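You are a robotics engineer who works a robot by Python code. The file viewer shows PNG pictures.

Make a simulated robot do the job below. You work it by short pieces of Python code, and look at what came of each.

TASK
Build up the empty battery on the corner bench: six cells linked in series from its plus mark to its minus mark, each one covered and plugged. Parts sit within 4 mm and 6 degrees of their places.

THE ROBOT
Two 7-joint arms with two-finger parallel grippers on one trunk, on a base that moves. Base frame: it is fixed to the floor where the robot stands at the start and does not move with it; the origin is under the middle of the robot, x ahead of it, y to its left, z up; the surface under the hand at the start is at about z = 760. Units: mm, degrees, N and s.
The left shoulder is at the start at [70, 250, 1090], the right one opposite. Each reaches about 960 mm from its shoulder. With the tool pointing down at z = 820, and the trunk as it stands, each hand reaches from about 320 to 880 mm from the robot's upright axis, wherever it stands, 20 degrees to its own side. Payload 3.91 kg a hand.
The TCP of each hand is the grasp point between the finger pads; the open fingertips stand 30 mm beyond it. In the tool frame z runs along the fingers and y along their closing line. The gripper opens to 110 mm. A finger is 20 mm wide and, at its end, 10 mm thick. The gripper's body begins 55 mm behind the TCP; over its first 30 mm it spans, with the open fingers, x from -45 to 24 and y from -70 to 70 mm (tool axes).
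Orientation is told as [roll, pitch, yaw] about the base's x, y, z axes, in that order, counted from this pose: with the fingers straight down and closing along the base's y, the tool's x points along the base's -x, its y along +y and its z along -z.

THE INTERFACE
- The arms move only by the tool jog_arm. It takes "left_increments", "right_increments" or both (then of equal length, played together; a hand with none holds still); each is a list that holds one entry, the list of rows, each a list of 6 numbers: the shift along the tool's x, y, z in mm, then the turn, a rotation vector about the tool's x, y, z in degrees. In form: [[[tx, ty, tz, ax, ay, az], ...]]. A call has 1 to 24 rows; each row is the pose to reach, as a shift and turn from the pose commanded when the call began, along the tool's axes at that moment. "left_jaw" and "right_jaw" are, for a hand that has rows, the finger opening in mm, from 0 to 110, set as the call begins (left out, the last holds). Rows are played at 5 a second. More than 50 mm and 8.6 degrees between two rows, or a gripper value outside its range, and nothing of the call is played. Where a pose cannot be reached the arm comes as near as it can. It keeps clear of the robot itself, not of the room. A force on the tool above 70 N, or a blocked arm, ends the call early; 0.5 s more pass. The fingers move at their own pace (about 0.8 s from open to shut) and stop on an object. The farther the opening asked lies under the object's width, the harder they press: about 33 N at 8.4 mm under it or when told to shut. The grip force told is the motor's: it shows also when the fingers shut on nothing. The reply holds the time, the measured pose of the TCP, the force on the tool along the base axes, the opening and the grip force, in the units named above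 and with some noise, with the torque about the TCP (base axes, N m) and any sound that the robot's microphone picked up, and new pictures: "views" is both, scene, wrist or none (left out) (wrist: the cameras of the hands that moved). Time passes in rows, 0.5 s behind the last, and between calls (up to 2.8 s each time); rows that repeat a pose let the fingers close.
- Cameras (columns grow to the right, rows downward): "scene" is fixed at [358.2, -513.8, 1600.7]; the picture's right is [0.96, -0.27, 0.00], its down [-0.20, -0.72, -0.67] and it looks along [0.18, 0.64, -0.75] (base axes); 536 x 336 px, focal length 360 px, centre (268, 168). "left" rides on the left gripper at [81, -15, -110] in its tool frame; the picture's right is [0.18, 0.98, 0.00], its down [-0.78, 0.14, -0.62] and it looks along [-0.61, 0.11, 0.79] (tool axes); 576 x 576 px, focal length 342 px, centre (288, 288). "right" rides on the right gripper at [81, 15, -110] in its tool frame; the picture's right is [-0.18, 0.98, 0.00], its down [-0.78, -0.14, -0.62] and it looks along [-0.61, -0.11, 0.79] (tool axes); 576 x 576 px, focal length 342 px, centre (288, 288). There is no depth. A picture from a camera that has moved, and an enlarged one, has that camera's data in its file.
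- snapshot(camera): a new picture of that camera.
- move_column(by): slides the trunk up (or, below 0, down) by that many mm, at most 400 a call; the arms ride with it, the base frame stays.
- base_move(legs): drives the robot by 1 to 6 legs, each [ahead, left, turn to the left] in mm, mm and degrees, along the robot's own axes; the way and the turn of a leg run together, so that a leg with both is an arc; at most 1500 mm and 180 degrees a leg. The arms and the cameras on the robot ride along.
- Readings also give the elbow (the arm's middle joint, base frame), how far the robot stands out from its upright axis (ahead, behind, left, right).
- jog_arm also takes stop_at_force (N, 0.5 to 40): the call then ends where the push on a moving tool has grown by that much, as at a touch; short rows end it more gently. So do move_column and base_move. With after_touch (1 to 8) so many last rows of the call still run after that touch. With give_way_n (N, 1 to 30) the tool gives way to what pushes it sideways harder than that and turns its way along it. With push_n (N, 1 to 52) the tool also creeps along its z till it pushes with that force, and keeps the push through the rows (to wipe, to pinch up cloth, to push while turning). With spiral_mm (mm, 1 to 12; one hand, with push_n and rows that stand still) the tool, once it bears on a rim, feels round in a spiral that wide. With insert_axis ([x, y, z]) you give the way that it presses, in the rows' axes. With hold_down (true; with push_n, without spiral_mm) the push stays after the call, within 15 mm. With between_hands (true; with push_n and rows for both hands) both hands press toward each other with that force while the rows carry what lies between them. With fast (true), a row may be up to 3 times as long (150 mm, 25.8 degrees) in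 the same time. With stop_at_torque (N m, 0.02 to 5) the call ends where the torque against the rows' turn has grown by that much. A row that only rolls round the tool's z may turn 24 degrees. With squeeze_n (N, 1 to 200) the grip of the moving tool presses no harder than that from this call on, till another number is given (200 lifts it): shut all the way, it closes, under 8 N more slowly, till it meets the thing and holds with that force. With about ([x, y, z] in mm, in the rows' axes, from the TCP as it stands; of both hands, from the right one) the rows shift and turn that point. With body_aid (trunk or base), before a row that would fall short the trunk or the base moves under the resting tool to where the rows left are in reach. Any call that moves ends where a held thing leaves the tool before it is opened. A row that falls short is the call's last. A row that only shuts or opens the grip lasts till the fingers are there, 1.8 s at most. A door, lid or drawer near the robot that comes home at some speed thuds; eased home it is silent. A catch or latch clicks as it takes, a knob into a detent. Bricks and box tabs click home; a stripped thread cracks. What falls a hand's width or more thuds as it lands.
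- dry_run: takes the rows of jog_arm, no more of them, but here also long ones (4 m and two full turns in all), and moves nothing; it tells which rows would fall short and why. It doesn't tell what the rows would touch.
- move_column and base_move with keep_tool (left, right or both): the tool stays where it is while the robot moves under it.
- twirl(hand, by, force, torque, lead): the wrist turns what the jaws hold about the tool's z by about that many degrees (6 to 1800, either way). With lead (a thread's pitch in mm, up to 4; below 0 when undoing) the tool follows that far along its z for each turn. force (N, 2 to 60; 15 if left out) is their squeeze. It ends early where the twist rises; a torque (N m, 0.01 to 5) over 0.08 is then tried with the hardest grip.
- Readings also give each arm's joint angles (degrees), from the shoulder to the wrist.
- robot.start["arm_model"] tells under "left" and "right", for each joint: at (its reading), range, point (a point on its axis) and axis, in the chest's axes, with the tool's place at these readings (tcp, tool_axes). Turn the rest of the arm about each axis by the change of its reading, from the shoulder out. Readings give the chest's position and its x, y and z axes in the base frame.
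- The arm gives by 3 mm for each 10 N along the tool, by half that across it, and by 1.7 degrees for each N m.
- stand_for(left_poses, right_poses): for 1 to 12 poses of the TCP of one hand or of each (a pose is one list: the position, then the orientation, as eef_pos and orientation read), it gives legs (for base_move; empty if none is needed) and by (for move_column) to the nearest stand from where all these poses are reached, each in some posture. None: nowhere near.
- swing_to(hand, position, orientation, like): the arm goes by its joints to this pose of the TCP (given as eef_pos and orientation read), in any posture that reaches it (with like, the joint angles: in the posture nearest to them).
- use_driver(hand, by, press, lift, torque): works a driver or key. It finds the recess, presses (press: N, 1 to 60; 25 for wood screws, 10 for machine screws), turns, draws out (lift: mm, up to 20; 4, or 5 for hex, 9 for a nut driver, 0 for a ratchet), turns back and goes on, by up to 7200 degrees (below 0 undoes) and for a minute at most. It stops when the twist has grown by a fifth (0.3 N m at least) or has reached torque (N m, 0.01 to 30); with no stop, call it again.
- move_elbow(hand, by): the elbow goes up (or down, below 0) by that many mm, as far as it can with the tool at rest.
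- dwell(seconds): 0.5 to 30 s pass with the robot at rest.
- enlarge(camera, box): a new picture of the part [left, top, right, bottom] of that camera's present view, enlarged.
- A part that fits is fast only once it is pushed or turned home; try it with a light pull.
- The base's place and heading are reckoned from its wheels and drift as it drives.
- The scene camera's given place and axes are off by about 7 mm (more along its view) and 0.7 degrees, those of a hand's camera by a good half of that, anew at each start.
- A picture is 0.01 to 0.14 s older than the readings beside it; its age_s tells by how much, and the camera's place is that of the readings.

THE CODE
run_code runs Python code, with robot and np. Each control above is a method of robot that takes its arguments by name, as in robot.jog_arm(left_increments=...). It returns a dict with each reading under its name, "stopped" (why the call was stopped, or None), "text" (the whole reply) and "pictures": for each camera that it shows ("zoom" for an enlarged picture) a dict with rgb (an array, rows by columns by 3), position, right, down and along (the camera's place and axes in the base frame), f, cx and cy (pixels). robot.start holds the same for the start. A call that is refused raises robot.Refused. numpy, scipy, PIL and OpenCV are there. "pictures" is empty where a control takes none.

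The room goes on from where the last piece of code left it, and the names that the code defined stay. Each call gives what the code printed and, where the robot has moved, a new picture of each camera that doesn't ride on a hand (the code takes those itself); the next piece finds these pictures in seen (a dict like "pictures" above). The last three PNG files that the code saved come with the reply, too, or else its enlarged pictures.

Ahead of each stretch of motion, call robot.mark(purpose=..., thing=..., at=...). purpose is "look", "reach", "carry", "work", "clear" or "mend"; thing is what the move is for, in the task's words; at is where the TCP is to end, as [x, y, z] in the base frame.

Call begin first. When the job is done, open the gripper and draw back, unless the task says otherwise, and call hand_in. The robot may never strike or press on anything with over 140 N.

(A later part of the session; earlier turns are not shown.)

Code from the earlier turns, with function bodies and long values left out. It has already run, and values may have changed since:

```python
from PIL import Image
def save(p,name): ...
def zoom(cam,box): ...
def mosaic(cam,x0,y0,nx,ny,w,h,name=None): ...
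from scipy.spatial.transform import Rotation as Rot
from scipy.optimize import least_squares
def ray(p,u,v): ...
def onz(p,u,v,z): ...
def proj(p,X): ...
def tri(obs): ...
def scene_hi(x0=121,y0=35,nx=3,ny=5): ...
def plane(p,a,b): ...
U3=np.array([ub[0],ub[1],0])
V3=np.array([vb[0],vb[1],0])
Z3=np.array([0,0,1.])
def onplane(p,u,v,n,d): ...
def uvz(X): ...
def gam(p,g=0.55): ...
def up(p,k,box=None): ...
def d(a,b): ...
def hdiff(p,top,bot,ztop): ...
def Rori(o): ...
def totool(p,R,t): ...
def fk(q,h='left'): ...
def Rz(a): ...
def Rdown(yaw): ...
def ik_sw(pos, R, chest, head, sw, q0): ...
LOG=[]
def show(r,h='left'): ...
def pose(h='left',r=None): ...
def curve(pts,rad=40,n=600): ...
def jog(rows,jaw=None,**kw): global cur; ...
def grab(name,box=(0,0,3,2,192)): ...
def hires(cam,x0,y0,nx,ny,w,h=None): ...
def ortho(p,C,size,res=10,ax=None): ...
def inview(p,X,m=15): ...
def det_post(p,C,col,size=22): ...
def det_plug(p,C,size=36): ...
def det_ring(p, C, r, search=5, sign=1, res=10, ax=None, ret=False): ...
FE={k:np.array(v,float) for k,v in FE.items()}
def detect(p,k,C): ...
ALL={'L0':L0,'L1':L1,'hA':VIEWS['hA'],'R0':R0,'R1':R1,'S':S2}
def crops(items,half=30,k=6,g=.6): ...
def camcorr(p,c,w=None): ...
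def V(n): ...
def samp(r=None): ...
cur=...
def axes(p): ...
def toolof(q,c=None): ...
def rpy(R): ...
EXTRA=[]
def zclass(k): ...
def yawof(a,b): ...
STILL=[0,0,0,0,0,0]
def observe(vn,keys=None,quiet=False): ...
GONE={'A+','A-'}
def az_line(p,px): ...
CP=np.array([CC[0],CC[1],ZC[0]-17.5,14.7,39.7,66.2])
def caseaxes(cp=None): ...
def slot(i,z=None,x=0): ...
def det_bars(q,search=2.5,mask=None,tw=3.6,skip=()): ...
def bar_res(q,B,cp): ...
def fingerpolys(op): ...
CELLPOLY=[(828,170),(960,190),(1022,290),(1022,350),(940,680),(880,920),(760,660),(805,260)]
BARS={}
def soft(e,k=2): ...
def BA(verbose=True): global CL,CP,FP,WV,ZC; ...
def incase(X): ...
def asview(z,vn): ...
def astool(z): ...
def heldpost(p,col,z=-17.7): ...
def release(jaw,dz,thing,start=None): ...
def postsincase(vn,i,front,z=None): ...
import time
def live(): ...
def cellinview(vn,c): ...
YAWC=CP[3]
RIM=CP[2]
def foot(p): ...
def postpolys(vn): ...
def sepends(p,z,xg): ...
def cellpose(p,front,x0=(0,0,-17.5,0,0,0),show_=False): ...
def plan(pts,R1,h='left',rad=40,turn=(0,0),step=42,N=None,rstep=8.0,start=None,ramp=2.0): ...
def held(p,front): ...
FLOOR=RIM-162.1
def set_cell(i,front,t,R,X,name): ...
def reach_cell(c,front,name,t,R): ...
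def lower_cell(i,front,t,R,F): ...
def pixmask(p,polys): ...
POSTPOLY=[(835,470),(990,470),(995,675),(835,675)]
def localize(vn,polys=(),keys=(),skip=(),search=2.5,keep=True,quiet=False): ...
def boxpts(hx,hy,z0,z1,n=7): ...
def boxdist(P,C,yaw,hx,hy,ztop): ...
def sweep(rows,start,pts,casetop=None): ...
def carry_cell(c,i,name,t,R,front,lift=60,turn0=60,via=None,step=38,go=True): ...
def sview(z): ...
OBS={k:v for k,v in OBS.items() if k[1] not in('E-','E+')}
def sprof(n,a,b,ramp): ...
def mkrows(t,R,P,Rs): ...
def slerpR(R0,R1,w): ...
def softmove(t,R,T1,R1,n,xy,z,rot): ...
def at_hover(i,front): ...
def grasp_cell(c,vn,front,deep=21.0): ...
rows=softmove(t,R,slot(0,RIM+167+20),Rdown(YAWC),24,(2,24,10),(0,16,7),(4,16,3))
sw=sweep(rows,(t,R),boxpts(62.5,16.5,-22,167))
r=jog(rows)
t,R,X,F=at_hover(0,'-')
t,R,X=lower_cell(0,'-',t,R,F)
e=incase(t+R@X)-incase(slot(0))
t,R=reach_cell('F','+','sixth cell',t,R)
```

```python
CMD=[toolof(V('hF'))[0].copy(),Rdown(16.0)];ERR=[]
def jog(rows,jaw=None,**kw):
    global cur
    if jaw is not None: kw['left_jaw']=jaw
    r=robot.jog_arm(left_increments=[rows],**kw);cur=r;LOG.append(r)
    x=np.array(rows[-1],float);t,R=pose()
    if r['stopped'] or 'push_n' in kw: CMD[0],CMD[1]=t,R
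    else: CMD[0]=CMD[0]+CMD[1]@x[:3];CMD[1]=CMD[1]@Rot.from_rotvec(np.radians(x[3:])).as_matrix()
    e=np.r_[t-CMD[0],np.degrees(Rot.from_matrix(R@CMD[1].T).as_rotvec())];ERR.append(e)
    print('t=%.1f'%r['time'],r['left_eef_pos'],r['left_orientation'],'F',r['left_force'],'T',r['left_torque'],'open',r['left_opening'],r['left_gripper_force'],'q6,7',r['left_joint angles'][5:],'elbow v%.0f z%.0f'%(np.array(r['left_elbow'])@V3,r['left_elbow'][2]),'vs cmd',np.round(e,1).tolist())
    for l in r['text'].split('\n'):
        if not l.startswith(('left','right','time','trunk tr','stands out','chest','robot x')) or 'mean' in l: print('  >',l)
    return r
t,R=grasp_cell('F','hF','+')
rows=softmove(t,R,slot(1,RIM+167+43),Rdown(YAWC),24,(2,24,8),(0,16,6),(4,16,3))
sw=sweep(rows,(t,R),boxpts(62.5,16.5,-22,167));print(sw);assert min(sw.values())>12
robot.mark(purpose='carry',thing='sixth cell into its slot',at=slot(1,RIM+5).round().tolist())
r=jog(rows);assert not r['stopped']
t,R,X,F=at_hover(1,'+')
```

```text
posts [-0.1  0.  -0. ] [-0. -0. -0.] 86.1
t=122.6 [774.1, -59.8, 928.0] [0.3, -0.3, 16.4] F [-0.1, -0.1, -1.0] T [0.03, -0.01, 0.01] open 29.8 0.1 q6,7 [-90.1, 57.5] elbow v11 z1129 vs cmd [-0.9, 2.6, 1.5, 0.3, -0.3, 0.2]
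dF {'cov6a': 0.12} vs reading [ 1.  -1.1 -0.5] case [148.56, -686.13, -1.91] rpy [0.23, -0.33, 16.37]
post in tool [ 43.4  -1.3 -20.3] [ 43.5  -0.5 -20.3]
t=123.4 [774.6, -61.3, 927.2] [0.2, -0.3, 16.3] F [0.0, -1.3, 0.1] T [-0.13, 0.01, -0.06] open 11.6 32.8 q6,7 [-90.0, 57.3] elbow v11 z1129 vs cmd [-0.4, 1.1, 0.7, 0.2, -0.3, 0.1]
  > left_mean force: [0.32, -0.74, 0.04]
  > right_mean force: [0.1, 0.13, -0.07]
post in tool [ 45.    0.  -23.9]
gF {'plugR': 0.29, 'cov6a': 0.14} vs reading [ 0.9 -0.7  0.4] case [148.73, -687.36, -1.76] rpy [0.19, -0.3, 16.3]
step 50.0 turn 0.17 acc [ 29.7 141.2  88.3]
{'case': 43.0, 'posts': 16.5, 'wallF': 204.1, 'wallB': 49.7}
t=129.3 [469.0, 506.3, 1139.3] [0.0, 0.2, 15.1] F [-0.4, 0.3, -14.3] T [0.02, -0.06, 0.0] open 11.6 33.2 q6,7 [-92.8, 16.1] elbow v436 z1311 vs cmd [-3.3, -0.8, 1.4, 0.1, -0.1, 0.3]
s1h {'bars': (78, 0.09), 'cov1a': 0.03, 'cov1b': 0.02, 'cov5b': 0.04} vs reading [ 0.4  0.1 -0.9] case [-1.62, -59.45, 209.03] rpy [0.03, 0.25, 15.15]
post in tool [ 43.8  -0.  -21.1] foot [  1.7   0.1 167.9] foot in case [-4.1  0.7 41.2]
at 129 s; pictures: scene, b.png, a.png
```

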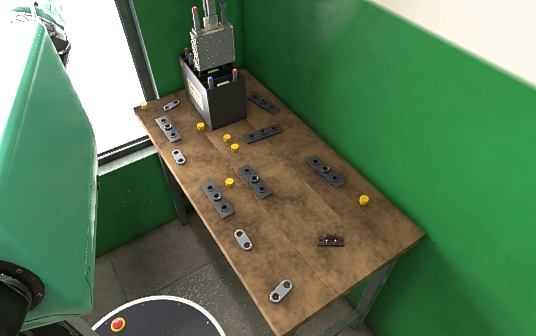

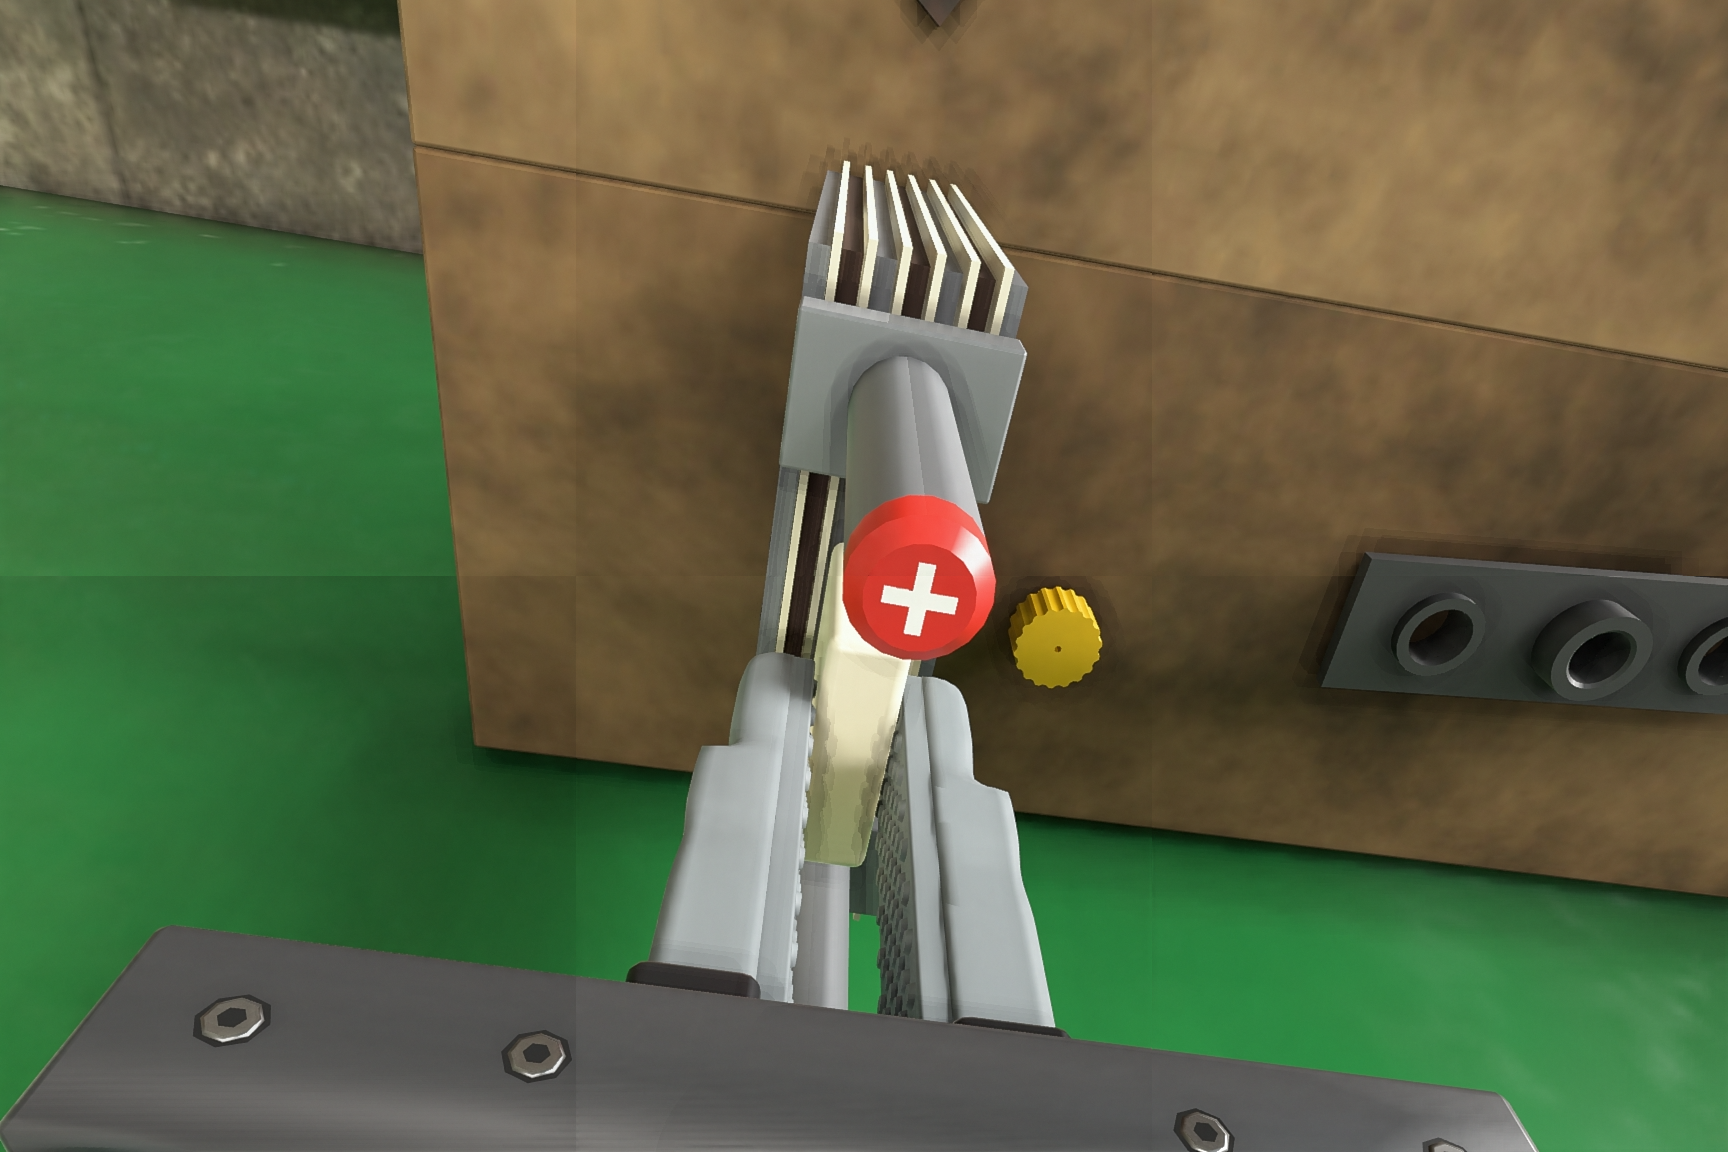

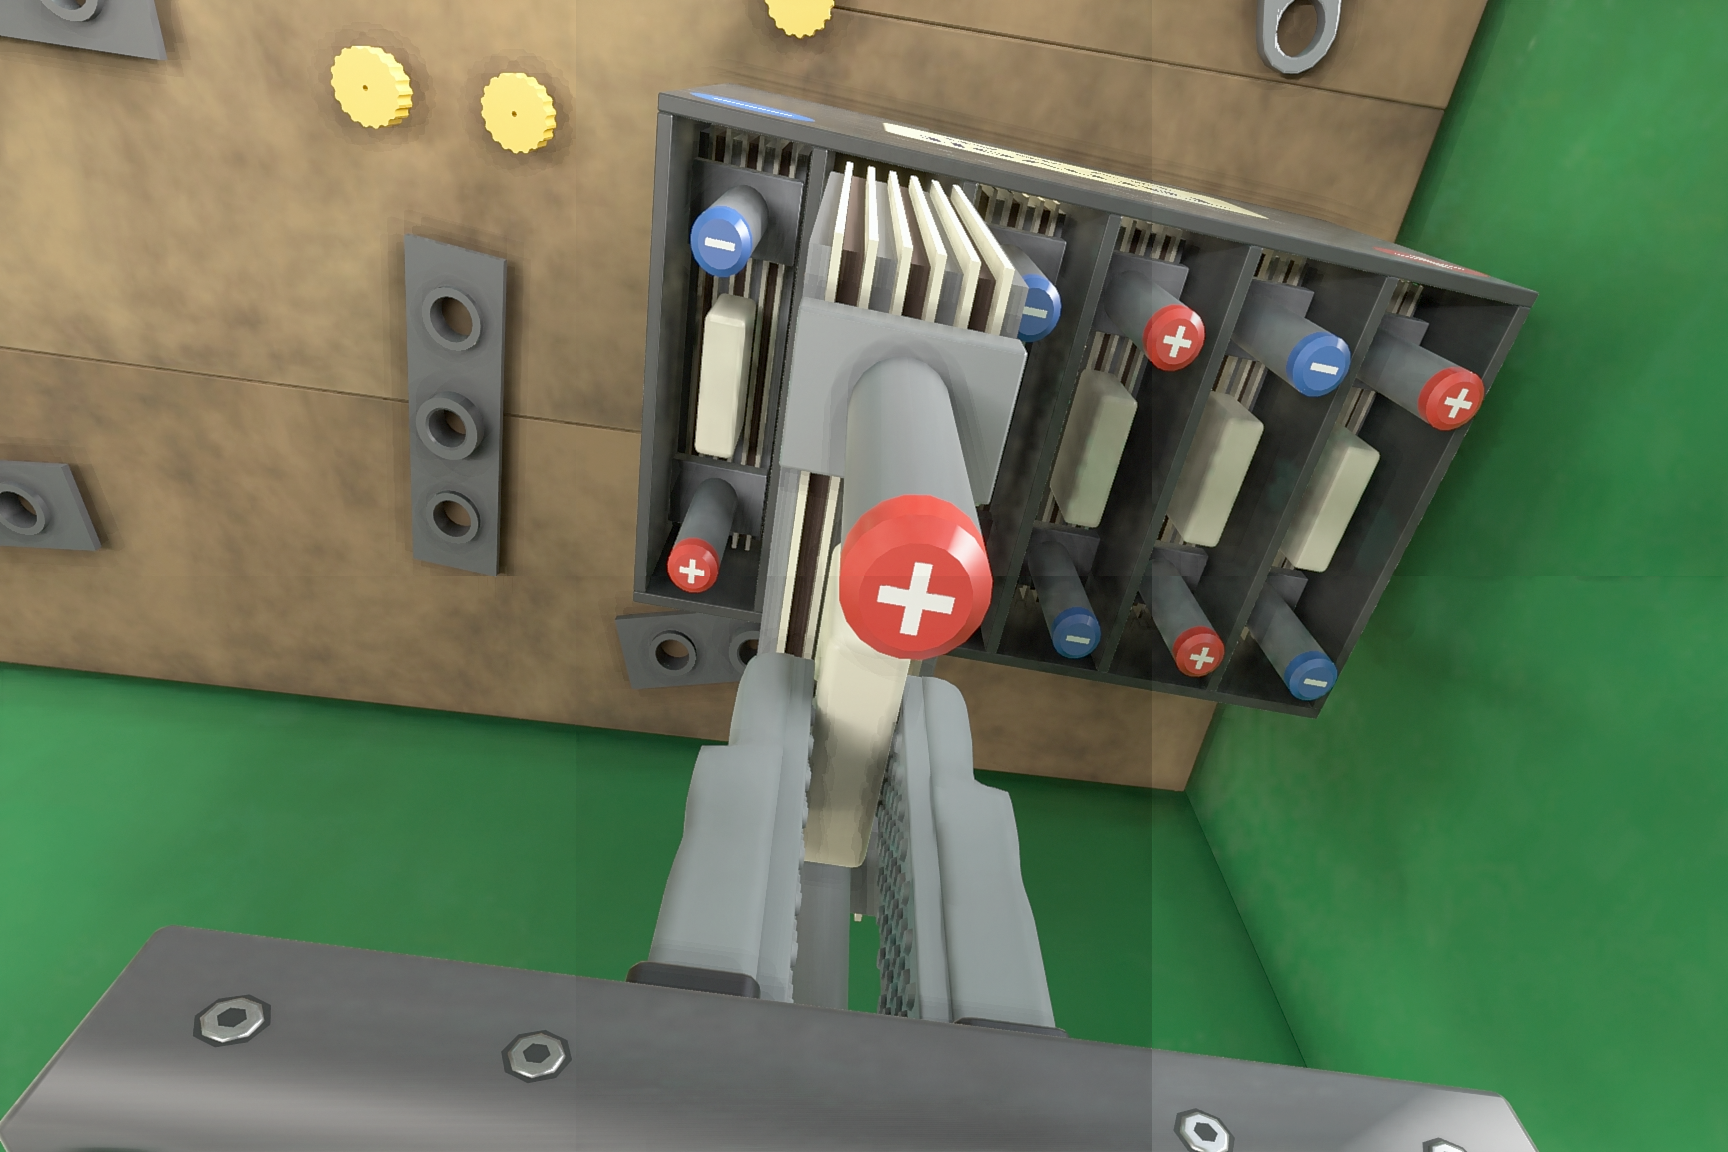

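```python
def blend(t,R,T1,R1,a=0.35):
    return t*(1-a)+np.asarray(T1)*a,slerpR(R,R1,[a])[0]
tb,Rb=blend(t,R,slot(1,RIM+167+43),Rdown(YAWC))
def lower_cell(i,front,t,R,F,dz=6):
    O,A=caseaxes();off=A@[F[0],-F[1]-.1,0]
    top=slot(i,t[2]-dz)+off;low=slot(i,FLOOR+F[2]+7)+off
    rows=plan([top,low],Rdown(YAWC),start=(t,R),rad=6,step=20,ramp=5,turn=(0,np.linalg.norm(low-top)-4));print(np.array(rows)[:4])
    r=jog(rows);assert not r['stopped'] and r['left_force'][2]<-10
    vn='s%dd'%i;p=grab(vn);ALL[vn]=p
    t,R=localize(vn,[POSTPOLY]+postpolys(vn));X=held(p,front);print('post in tool',X,'in case',incase(t+R@X)-incase(slot(i)))
    save(gam(p,.7),'b.png')
    return t,R,X
t,R,X=lower_cell(1,'+',tb,Rb,F,dz=14)
e=incase(t+R@X)-incase(slot(1));assert abs(e[0]+43)<2.5 and abs(e[1])<2
t,R=set_cell(1,'+',t,R,X,'sixth cell')
```

```text
[[-0.4 -0.1  1.9  0.  -0.   0. ]
 [-1.6 -0.3  7.7  0.  -0.1  0.1]
 [-2.8 -0.5 17.5  0.  -0.2  0.2]
 [-2.9 -0.5 31.3  0.  -0.2  0.2]]
t=132.7 [472.4, 506.1, 942.3] [-0.1, 0.3, 14.7] F [-1.0, 0.3, -14.7] T [0.04, -0.04, 0.01] open 11.6 33.0 q6,7 [-66.4, 16.0] elbow v429 z1286 vs cmd [-2.3, -0.6, 1.0, -0.0, 0.1, 0.1]
s1d {'bars': (55, 0.06)} vs reading [ 0.3 -0.4  0.1] case [1.37, -61.05, 13.02] rpy [-0.09, 0.3, 14.69]
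post in tool [ 43.9   0.  -21.2] in case [-42.4  -1.   34.4]
err [-42.4  -1.   34.4]
t=134.5 [470.1, 508.6, 935.7] [0.0, -0.4, 14.7] F [0.1, -0.9, -12.8] T [0.02, -0.11, -0.01] open 11.6 32.8 q6,7 [-64.8, 15.9] elbow v427 z1285 vs cmd [0.0, 0.0, 0.0, 0.0, 0.0, 0.0]
  > stopped in row 6 (left hand): the force on the tool changed by as much as was asked; the commanded pose now lies on the row's line, as far along as the tool got
tcp in case [ -0.4 -57.5   6.3]
t=136.7 [471.2, 507.8, 993.7] [0.0, -0.4, 14.7] F [-0.1, -0.1, -0.8] T [0.0, 0.01, -0.03] open 15.8 0.1 q6,7 [-71.5, 15.6] elbow v434 z1300 vs cmd [1.1, -0.8, -0.0, 0.0, 0.0, 0.0]
s1r {'bars': (80, 0.14)} vs reading [ 0.3 -0.8 -0.6] case [0.59, -59.49, 63.71] rpy [0.02, -0.29, 14.69]
posts [[-0.4, 0.73], [-0.39, 0.64]]
at 137 s; pictures: scene, b.png, a.png
```

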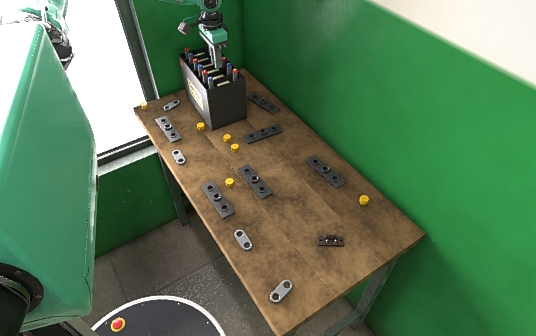

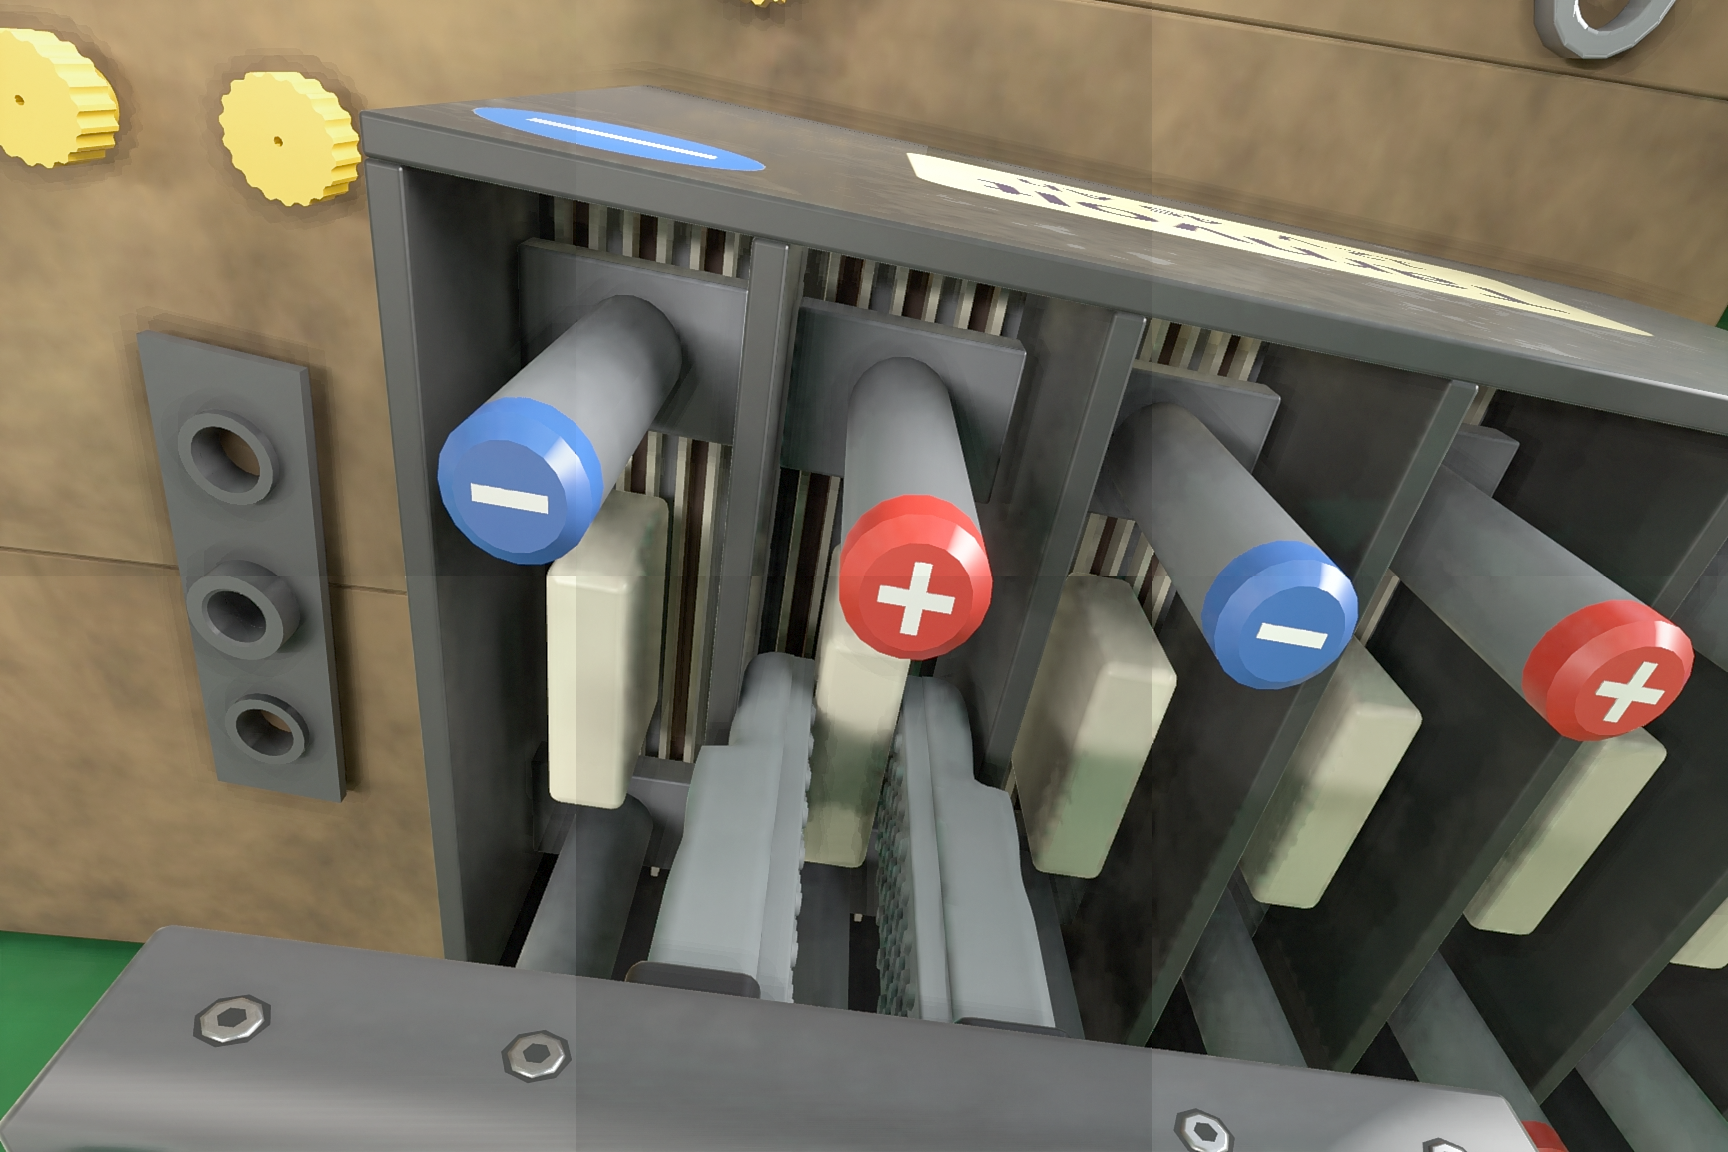

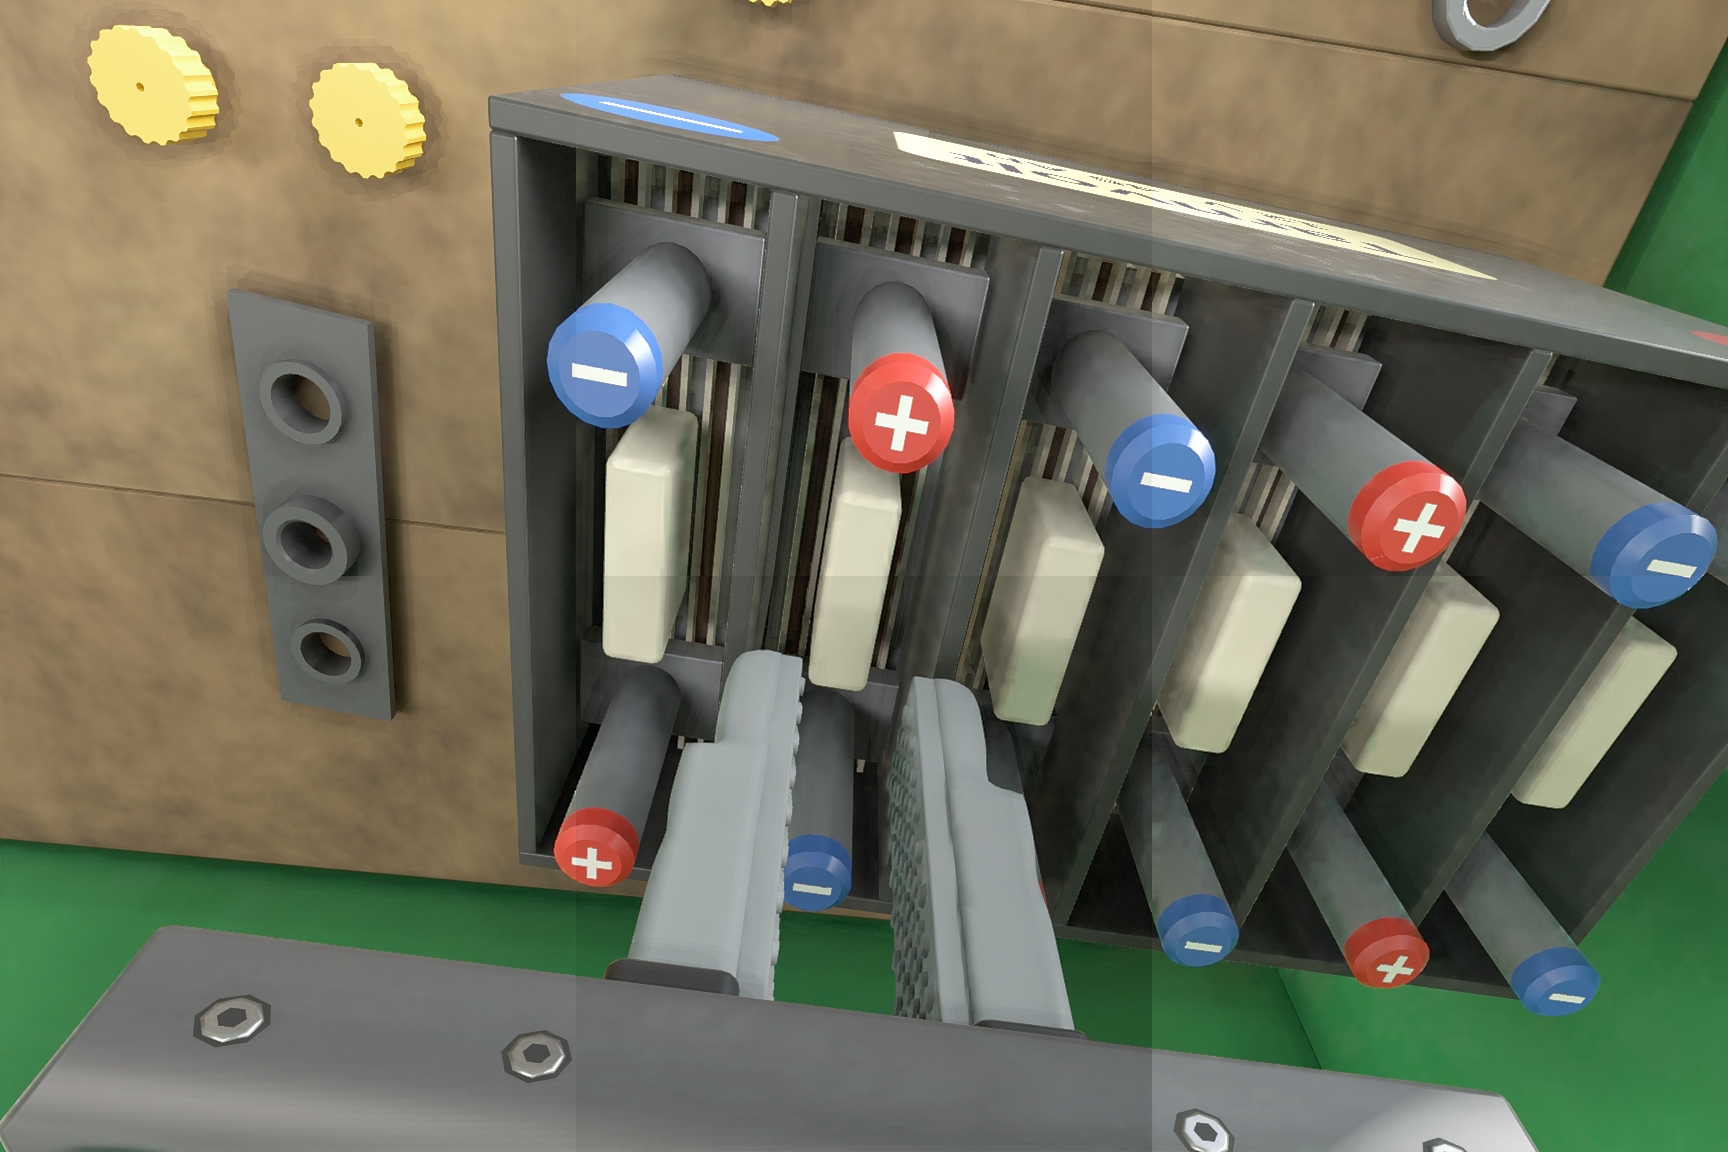

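```python
FRONT={5:'+',4:'-',3:'+',2:'-',1:'+',0:'-'}
def pk(i,end): return 'p%d%s%s'%(i,end,FRONT[i] if end=='f' else '+-'[FRONT[i]=='+'])
PK=[pk(i,e) for i in range(6) for e in 'fb']
for i in range(6):
    for e,x in(('f',-43),('b',43)): FE[pk(i,e)]=slot(i,RIM+26.4,x)
order=['s5r','s4h','s4d','s4r','s3h','s3d','s3r','s2h','s2d','s2r','s0h','s0d','s0r','s1h','s1d','s1r']
first={5:'s5r',4:'s4r',3:'s3r',2:'s2r',0:'s0r',1:'s1r'}
for vn in order:
    q=V(vn);mk=pixmask(ALL[vn],fingerpolys(ALL[vn]['opening'])[1:]+([CELLPOLY] if vn[2]!='r' else []))
    for k in PK:
        if order.index(vn)<order.index(first[int(k[1])]) or not inview(q,FE[k],45):continue
        if mk(FE[k]) and not(vn[2]=='r' and k[1]==vn[1]):continue
        X=det_post(q,FE[k],k[-1],24)
        if X is not None and np.linalg.norm(X-FE[k])<3:OBS[(vn,k)]=proj(q,X)
S3=hires('scene',160,21,2,2,67,42);qs=sview(S3)
for k in PK:
    X=det_post(qs,FE[k],k[-1],24)
    if X is not None and np.linalg.norm(X-FE[k])<3:OBS[('S',k)]=proj(V('S'),X)
print({k:sum(kk==k for v,kk in OBS) for k in PK})
def eqz(X):
    z=np.array([X[k][2] for k in PK]);return (z-z.mean())/.1
EXTRA[:]=[eqz]
for v in ['gB','gC','gD','gE','gF','dE','dF','m3','m4','m5','s5e']:
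    OBS={k:o for k,o in OBS.items() if k[0]!=v};BARS.pop(v,None)
t0_=time.time();BA();print(time.time()-t0_)
YAWC=CP[3];RIM=CP[2]
for k in PK:print(k,np.round(incase(FE[k])-[0,(int(k[1])-2.5)*CP[4],0],2).tolist())
save(gam(S3,.7),'a.png')
```

```text
{'p0f-': 5, 'p0b+': 4, 'p1f+': 2, 'p1b-': 2, 'p2f-': 7, 'p2b+': 4, 'p3f+': 9, 'p3b-': 5, 'p4f-': 11, 'p4b+': 7, 'p5f+': 12, 'p5b-': 8}
cost 235.7 CL [3.38, 1.0, -3.18, -0.15, -0.12, 0.01] sd [0.1, 0.15, 0.36, 0.03, 0.02, 0.03] zc [947.6 783.5 774.6 768.5] CP [455.61, 564.4, 929.44, 14.82, 39.96, 66.81]
cam in tool [  82.8  -11.9 -113.1]
L0 [-2.35, 1.4, 0.66, -0.07, -0.05, 0.22] [] rms 0.03 [] 0.05
L1 [-0.7, 0.76, 1.47, 0.11, -0.07, 0.02] [-0.15, -0.19, -0.86, 0.01, -0.0, -0.02] rms 0.03 [] 0.03
R0 [-0.64, 0.08, -0.06, 0.33, 0.34, 0.31] [] rms 0.02 [] 
R1 [0.48, -3.33, -0.7, 0.42, 0.27, 0.28] [] rms 0.02 [] 
S [1.13, -2.06, 3.38, 0.0, -0.16, 0.34] [] rms 0.07 [] 
gA [-0.63, 0.55, 0.56, 0.03, -0.03, 0.05] [0.08, 0.08, 0.35, -0.05, 0.08, 0.07] rms 0.05 [] 
hA [-0.19, 1.23, -1.92, 0.04, 0.01, -0.09] [0.02, -0.19, -0.26, -0.02, 0.15, 0.1] rms 0.02 [] 
hB [0.77, 1.09, 0.4, 0.06, -0.01, -0.1] [-1.09, -0.38, 0.35, 0.03, -0.03, 0.01] rms 0.04 [] 
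hC [0.24, -0.58, 0.62, 0.01, -0.01, -0.03] [0.87, -0.52, -0.52, 0.04, -0.06, -0.08] rms 0.02 [] 
hD [-1.44, 0.84, -0.44, -0.01, -0.06, 0.04] [1.24, -1.46, 1.01, 0.0, -0.01, -0.04] rms 0.04 [] 
hE [-0.7, -1.06, 0.89, 0.08, 0.01, 0.11] [0.19, 0.18, -0.14, 0.01, -0.03, -0.08] rms 0.03 [] 
hF [0.74, 0.19, 0.63, 0.07, -0.07, -0.03] [-0.28, -0.29, -0.21, -0.11, 0.05, 0.05] rms 0.02 [] 
m1 [-0.15, 0.98, -0.23, 0.04, -0.05, 0.04] [0.52, 0.82, -0.2, 0.08, 0.01, 0.01] rms 0.07 [] 
m2 [0.22, -0.23, 1.77, 0.0, 0.04, 0.09] [-0.51, 0.17, 0.29, -0.02, 0.07, -0.1] rms 0.11 [] 
m6 [0.24, 1.21, 0.66, 0.02, -0.06, 0.03] [-0.72, 0.59, -0.3, -0.01, 0.09, -0.08] rms 0.02 [] 
s0d [0.15, 0.02, 0.15, 0.06, -0.07, -0.01] [0.47, 0.63, 0.32, -0.12, 0.1, -0.03] rms 0.04 [] 0.22
s0h [0.12, -0.27, -0.45, 0.01, 0.01, -0.02] [-1.05, -0.44, -0.44, 0.01, 0.08, 0.04] rms 0.03 [] 0.09
s0r [-0.52, -0.18, 0.22, 0.06, -0.05, 0.03] [0.33, -1.42, 0.56, -0.05, 0.09, 0.01] rms 0.02 [] 0.06
s1d [-0.42, -1.55, 0.18, 0.01, -0.0, 0.06] [-0.05, -0.41, 0.13, 0.02, -0.0, -0.01] rms 0.03 [] 0.06
s1h [-0.36, -0.3, 0.19, -0.08, -0.04, -0.03] [0.33, 0.29, -0.78, -0.02, 0.05, 0.06] rms 0.02 [] 0.1
s1r [-1.01, -0.43, -0.32, 0.01, -0.09, 0.06] [0.17, -0.75, -0.59, -0.04, 0.14, -0.01] rms 0.02 [] 0.13
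s2d [-0.05, 1.91, 1.2, 0.07, -0.04, 0.02] [0.09, -0.33, -0.07, -0.02, 0.03, 0.02] rms 0.04 [] 0.16
s2h [0.16, 0.26, -0.23, 0.04, -0.05, 0.02] [0.68, 0.47, -0.27, 0.01, 0.0, 0.01] rms 0.02 [] 0.08
s2r [0.45, -0.92, 0.32, 0.04, 0.01, -0.05] [0.1, -1.19, -0.39, -0.09, 0.02, -0.03] rms 0.02 [] 0.12
s3d [0.34, 0.82, 1.95, 0.08, 0.02, 0.07] [-0.06, -0.43, -0.45, -0.07, -0.02, -0.05] rms 0.01 [] 0.08
s3h [-0.7, -0.48, -0.31, 0.02, 0.01, 0.02] [0.66, 0.7, 0.14, -0.02, -0.01, -0.06] rms 0.03 [] 0.1
s3r [-0.72, -0.05, 0.13, 0.0, -0.0, -0.01] [-1.28, -0.05, 0.07, 0.05, 0.02, 0.0] rms 0.04 [] 0.14
s4d [-0.22, 0.83, 0.51, 0.02, -0.08, 0.06] [1.11, 1.42, -0.62, -0.01, 0.04, -0.06] rms 0.02 [] 0.05
s4h [0.17, -0.3, -1.73, 0.01, -0.04, -0.02] [0.8, 0.79, -0.53, 0.07, 0.15, 0.05] rms 0.03 [] 0.13
s4r [-1.04, -0.29, -0.37, -0.05, -0.04, 0.0] [1.04, -0.41, -0.25, 0.08, -0.01, -0.0] rms 0.04 [] 0.07
s5d [-1.05, -0.11, -0.74, -0.06, -0.04, 0.01] [0.26, 0.02, -0.74, 0.08, 0.0, -0.02] rms  [] 0.06
s5h [-0.37, 0.35, -1.02, -0.03, 0.01, -0.1] [-0.89, -0.1, 0.19, -0.01, 0.01, -0.02] rms 0.02 [] 0.08
s5r [-1.16, 0.64, 0.01, -0.07, -0.07, 0.04] [1.02, 0.01, 0.91, 0.1, 0.03, -0.03] rms 0.05 [] 0.07
61.29334092140198
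p0f- [-42.39, -0.97, 26.22]
p0b+ [43.61, -0.94, 26.22]
p1f+ [-43.43, 0.74, 26.22]
p1b- [42.56, 0.64, 26.21]
p2f- [-42.18, -0.02, 26.23]
p2b+ [43.8, 0.14, 26.22]
p3f+ [-42.37, -0.7, 26.21]
p3b- [43.6, -0.18, 26.21]
p4f- [-43.39, 0.13, 26.23]
p4b+ [42.57, 0.46, 26.21]
p5f+ [-41.97, -0.15, 26.22]
p5b- [43.96, -0.28, 26.22]
at 137 s; pictures: a.png
```

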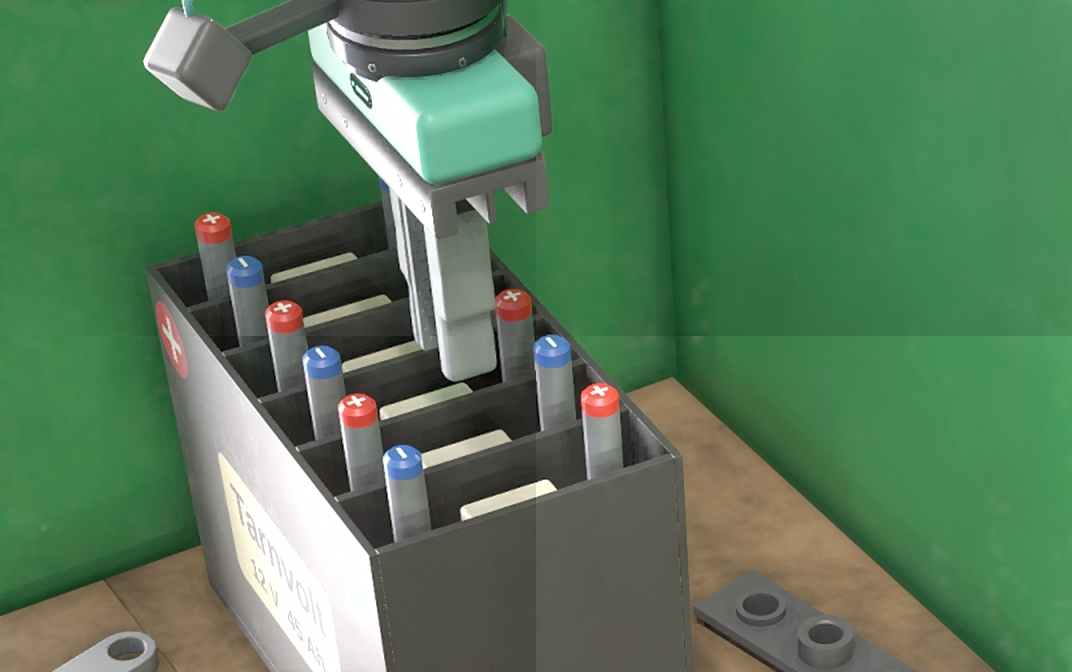

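```python
c1=(FE['cov1a']+FE['cov1b'])/2
ob=[]
for vn in ('L0','hA','gA','s1h','s1r','s0r','m6','s3h'):
    q=V(vn);o=det_ring(q,c1+[0,0,6.5],13,2,0,ret=True)
    o2=det_ring(q,FE['cov1a'],8.6,2,0,ret=True)
    print(vn,None if o is None else (np.round(o[0]-c1,1),round(o[1],2),round(o[2],2)),None if o2 is None else round(o2[1],2))
    if o is not None and o[2]>.5: ob.append((q,*proj(q,o[0])))
print('boss top',tri(ob)[0],c1)
print('plate corners',tri([(V('hA'),1217,409),(V('L1'),1004,335),(V('s1r'),373,323)]),tri([(V('hA'),1494,636),(V('L1'),927,581),(V('s1r'),281,701)]))
print(onz(V('s1r'),373,323,771)-c1,onz(V('s1r'),229,291,771)-c1,onz(V('s1r'),391,719,771)-c1,onz(V('s1r'),281,701,771)-c1)
for k in range(1,7): a,b=FE['cov%da'%k],FE['cov%db'%k];print(k,(a+b)/2,d(a,b),round(yawof(a,b),1),uvz((a+b)/2),incase((a+b)/2))
ims=[gam(up(ALL['hC'],3,(1340,700,1700,1010)),.5)['rgb'],gam(up(ALL['m6'],3,(1300,820,1660,1130)),.5)['rgb']]
Image.fromarray(np.hstack(ims)).save('a.png')
```

```text
L0 (array([ 0.2, -0.1,  6.5]), np.float64(13.02), np.float64(0.97)) 8.55
hA (array([ 0.3, -0. ,  6.5]), np.float64(13.01), np.float64(0.98)) 8.59
gA (array([ 0.4, -0.1,  6.5]), np.float64(13.01), np.float64(0.95)) 8.6
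s1h (array([ 0.2, -0.1,  6.5]), np.float64(13.03), np.float64(0.98)) 8.56
s1r (array([0.3, 0.1, 6.5]), np.float64(13.01), np.float64(0.96)) 8.58
s0r (array([ 0.4, -0.1,  6.5]), np.float64(13.03), np.float64(0.96)) 8.6
m6 (array([0.2, 0.3, 6.5]), np.float64(13.02), np.float64(0.88)) 8.55
s3h (array([ 0.2, -0.2,  6.5]), np.float64(13.03), np.float64(0.95)) 8.56
boss top [585.1 362.1 781.5] [585.  362.1 774.6]
plate corners (array([513.9, 367.4, 766.1]), [np.float64(0.4560201872249117), np.float64(0.39606861211515865), np.float64(0.22671347293114644)]) (array([656.2, 356.9, 770.4]), [np.float64(0.3989495317486373), np.float64(0.6698274952482479), np.float64(0.7015177788245782)])
[-73.1   7.   -3.6] [-64.1 -32.   -3.6] [62.2 33.3 -3.6] [71.6 -5.  -3.6]
1 [585.  362.1 774.6] 86.0 11.7 [668.3 163.6 774.6] [  73.4 -228.7 -154.9]
2 [506.2 165.8 774.5] 86.0 -71.9 [532.7   1.3 774.5] [ -53.  -398.2 -154.9]
3 [275.9 470.5 774.6] 85.9 -72.7 [407.8 362.2 774.6] [-197.7  -44.8 -154.9]
4 [386.  129.  774.5] 86.0 -71.9 [407.    3.4 774.5] [-178.6 -403.1 -154.9]
5 [627.8 523.7 774.5] 86.0 -59.8 [758.9 304.1 774.5] [ 156.   -83.3 -154.9]
6 [726.1 146.8 774.6] 86.0 112.1 [736.  -84.7 774.6] [ 154.8 -472.8 -154.9]
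at 137 s; pictures: none, as the robot has not moved
```

```python
ZT=759.1
def handpts(op):
    P=[(x,s*(op/2+y),z) for s in(-1,1) for x in(-10,10) for y,z in[(0,30),(10,30),(10,15),(15,2),(15,-25),(17,-55)]]
    hy=max(54,op/2+17)
    P+=[(x,y,z) for x in(-25,0,25) for y in np.linspace(-hy,hy,7) for z in(-55,-85,-110)]
    P+=[(-46,y,z) for y in(-20,20) for z in(-65,-110)]
    P+=[(x,y,z) for x in(62,85,110) for y in(-34,-12,10) for z in(-92,-140)]
    P+=[(55*np.cos(a),55*np.sin(a),z) for a in np.arange(8)*np.pi/4 for z in(-160,-220)]
    return np.array(P,float)
def sweep(rows,start,pts,top=None,skipend=0):
    t,R=start;A=np.vstack([np.zeros(6),rows]);out={}
    for s in np.linspace(0,len(rows)-skipend,len(rows)*4+1):
        i=min(int(s),len(rows)-1);x=A[i]+(A[i+1]-A[i])*(s-i)
        P=t+R@x[:3]+pts@(R@Rot.from_rotvec(np.radians(x[3:])).as_matrix()).T
        Q=P@np.stack([U3,V3,Z3],1)
        vals={'case':boxdist(P,CP[:3],CP[3],68.6,121.7,RIM+(top or 0)),'posts':boxdist(P,CP[:3],CP[3],52,109,RIM+26.3),'wallF':(np.where(Q[:,0]<440,600,560)-Q[:,1]).min(),'wallB':832-Q[:,0].max()}
        for k,v_ in vals.items(): out[k]=min(out.get(k,1e9),round(float(v_),1))
    return out
def arch(t,R,T1,R1,zs,rad=(25,60),turn=(30,60),step=45,via=None,ramp=2.5,lead=0):
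    T1=np.asarray(T1,float)
    pts=[np.r_[t[:2],zs]]+(via or [])+[np.r_[T1[:2],zs-lead],T1]
    return plan(pts,R1,start=(t,R),rad=[rad[0]]+[60]*len(via or [])+[rad[1]],turn=turn,step=step,ramp=ramp)
ZCOL=774.6
def covc(k): return (FE['cov%da'%k]+FE['cov%db'%k])/2
def covyaw(k,near):
    y=yawof(FE['cov%da'%k],FE['cov%db'%k]);return min((y-180,y,y+180),key=lambda a:abs(a-near))
def coverpose(p,z0,show_=True):
    q=astool(p);ob=[];M=np.array([[43,0,0],[-43,0,0],[0,0,-6.9]])
    for m_,r_,se in zip(M,(8.6,8.6,13),(4.5,4.5,4)):
        o=det_ring(q,m_+[0,0,z0],r_,se,0,ret=True)
        if o is not None and o[2]>.4: ob.append((m_,proj(q,o[0]),o[1]/r_,o[0],o[2]))
    if show_:print([(np.round(o[3],2).tolist(),round(o[2],3),round(o[4],2)) for o in ob])
    def W(x,m_):return x[:3]+Rot.from_rotvec(np.radians([0,x[3],x[4]])).apply(m_)
    f=lambda x:np.r_[np.concatenate([(proj(q,W(x,o[0]))-o[1])/.7 for o in ob]),(x[2]-z0)/.8,x[3]/.7,x[1]/1,x[4]/5,x[0]/5]
    s=least_squares(f,[0,0,z0,0,0]);x=s.x
    if show_:print('cover in tool',np.round(x,2).tolist(),'res',np.round(s.fun[:-5],1))
    return x[:3],Rot.from_rotvec(np.radians([0,x[3],x[4]])).as_matrix()
def reach_cover(k,name,t,R,near,go=True,**kw):
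    C=covc(k);T1=np.r_[C[:2],ZCOL+28.2];R1=Rdown(covyaw(k,near))
    rows=arch(t,R,T1,R1,kw.pop('zs',RIM+26+30+22),**kw);sw=sweep(rows,(t,R),handpts(42));print(len(rows),sw)
    if not go:return rows
    assert min(sw.values())>4
    robot.mark(purpose='reach',thing=name,at=T1.round().tolist())
    r=jog(rows,jaw=42);assert not r['stopped']
    vn='c%dp'%k;p=grab(vn);ALL[vn]=p;save(gam(p,.8),'a.png')
    t,R=localize(vn,keys=live(),skip='all',keep=False)
    print('cover in tool',R.T@(C-t))
    return t,R
t,R=toolof(V('s1r'))
reach_cover(1,'first cover',t,R,15,go=False)
t,R=reach_cover(1,'first cover',t,R,15)
coverpose(ALL['c1p'],t[2]-ZCOL)
```

```text
11 {'case': 33.6, 'posts': 7.3, 'wallF': 168.0, 'wallB': 109.0}
11 {'case': 33.6, 'posts': 7.3, 'wallF': 168.0, 'wallB': 109.0}
t=139.3 [586.3, 363.7, 800.6] [0.1, 0.2, 12.1] F [-0.3, 0.4, 0.0] T [0.02, 0.01, 0.02] open 41.5 0.0 q6,7 [-66.5, 28.7] elbow v341 z1148 vs cmd [2.0, -0.1, -3.0, 0.0, 0.4, 0.4]
c1p {'cov1a': 0.02, 'cov1b': 0.04} vs reading [-0.8 -0.5  0.4] case [74.15, -227.73, -128.41] rpy [0.05, 0.25, 12.06]
cover in tool [ 0.6 -1.  26.5]
[([43.64, -0.73, 26.43], np.float64(0.998), np.float64(0.62)), ([-42.56, -1.29, 26.43], np.float64(1.005), np.float64(0.83)), ([0.6, -1.03, 19.53], np.float64(1.0), np.float64(0.84))]
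cover in tool [0.63, -1.02, 26.35, -0.16, 0.39] res [-0.   0.  -0.  -0.1  0.1  0. ]
at 139 s; pictures: scene, a.png
```

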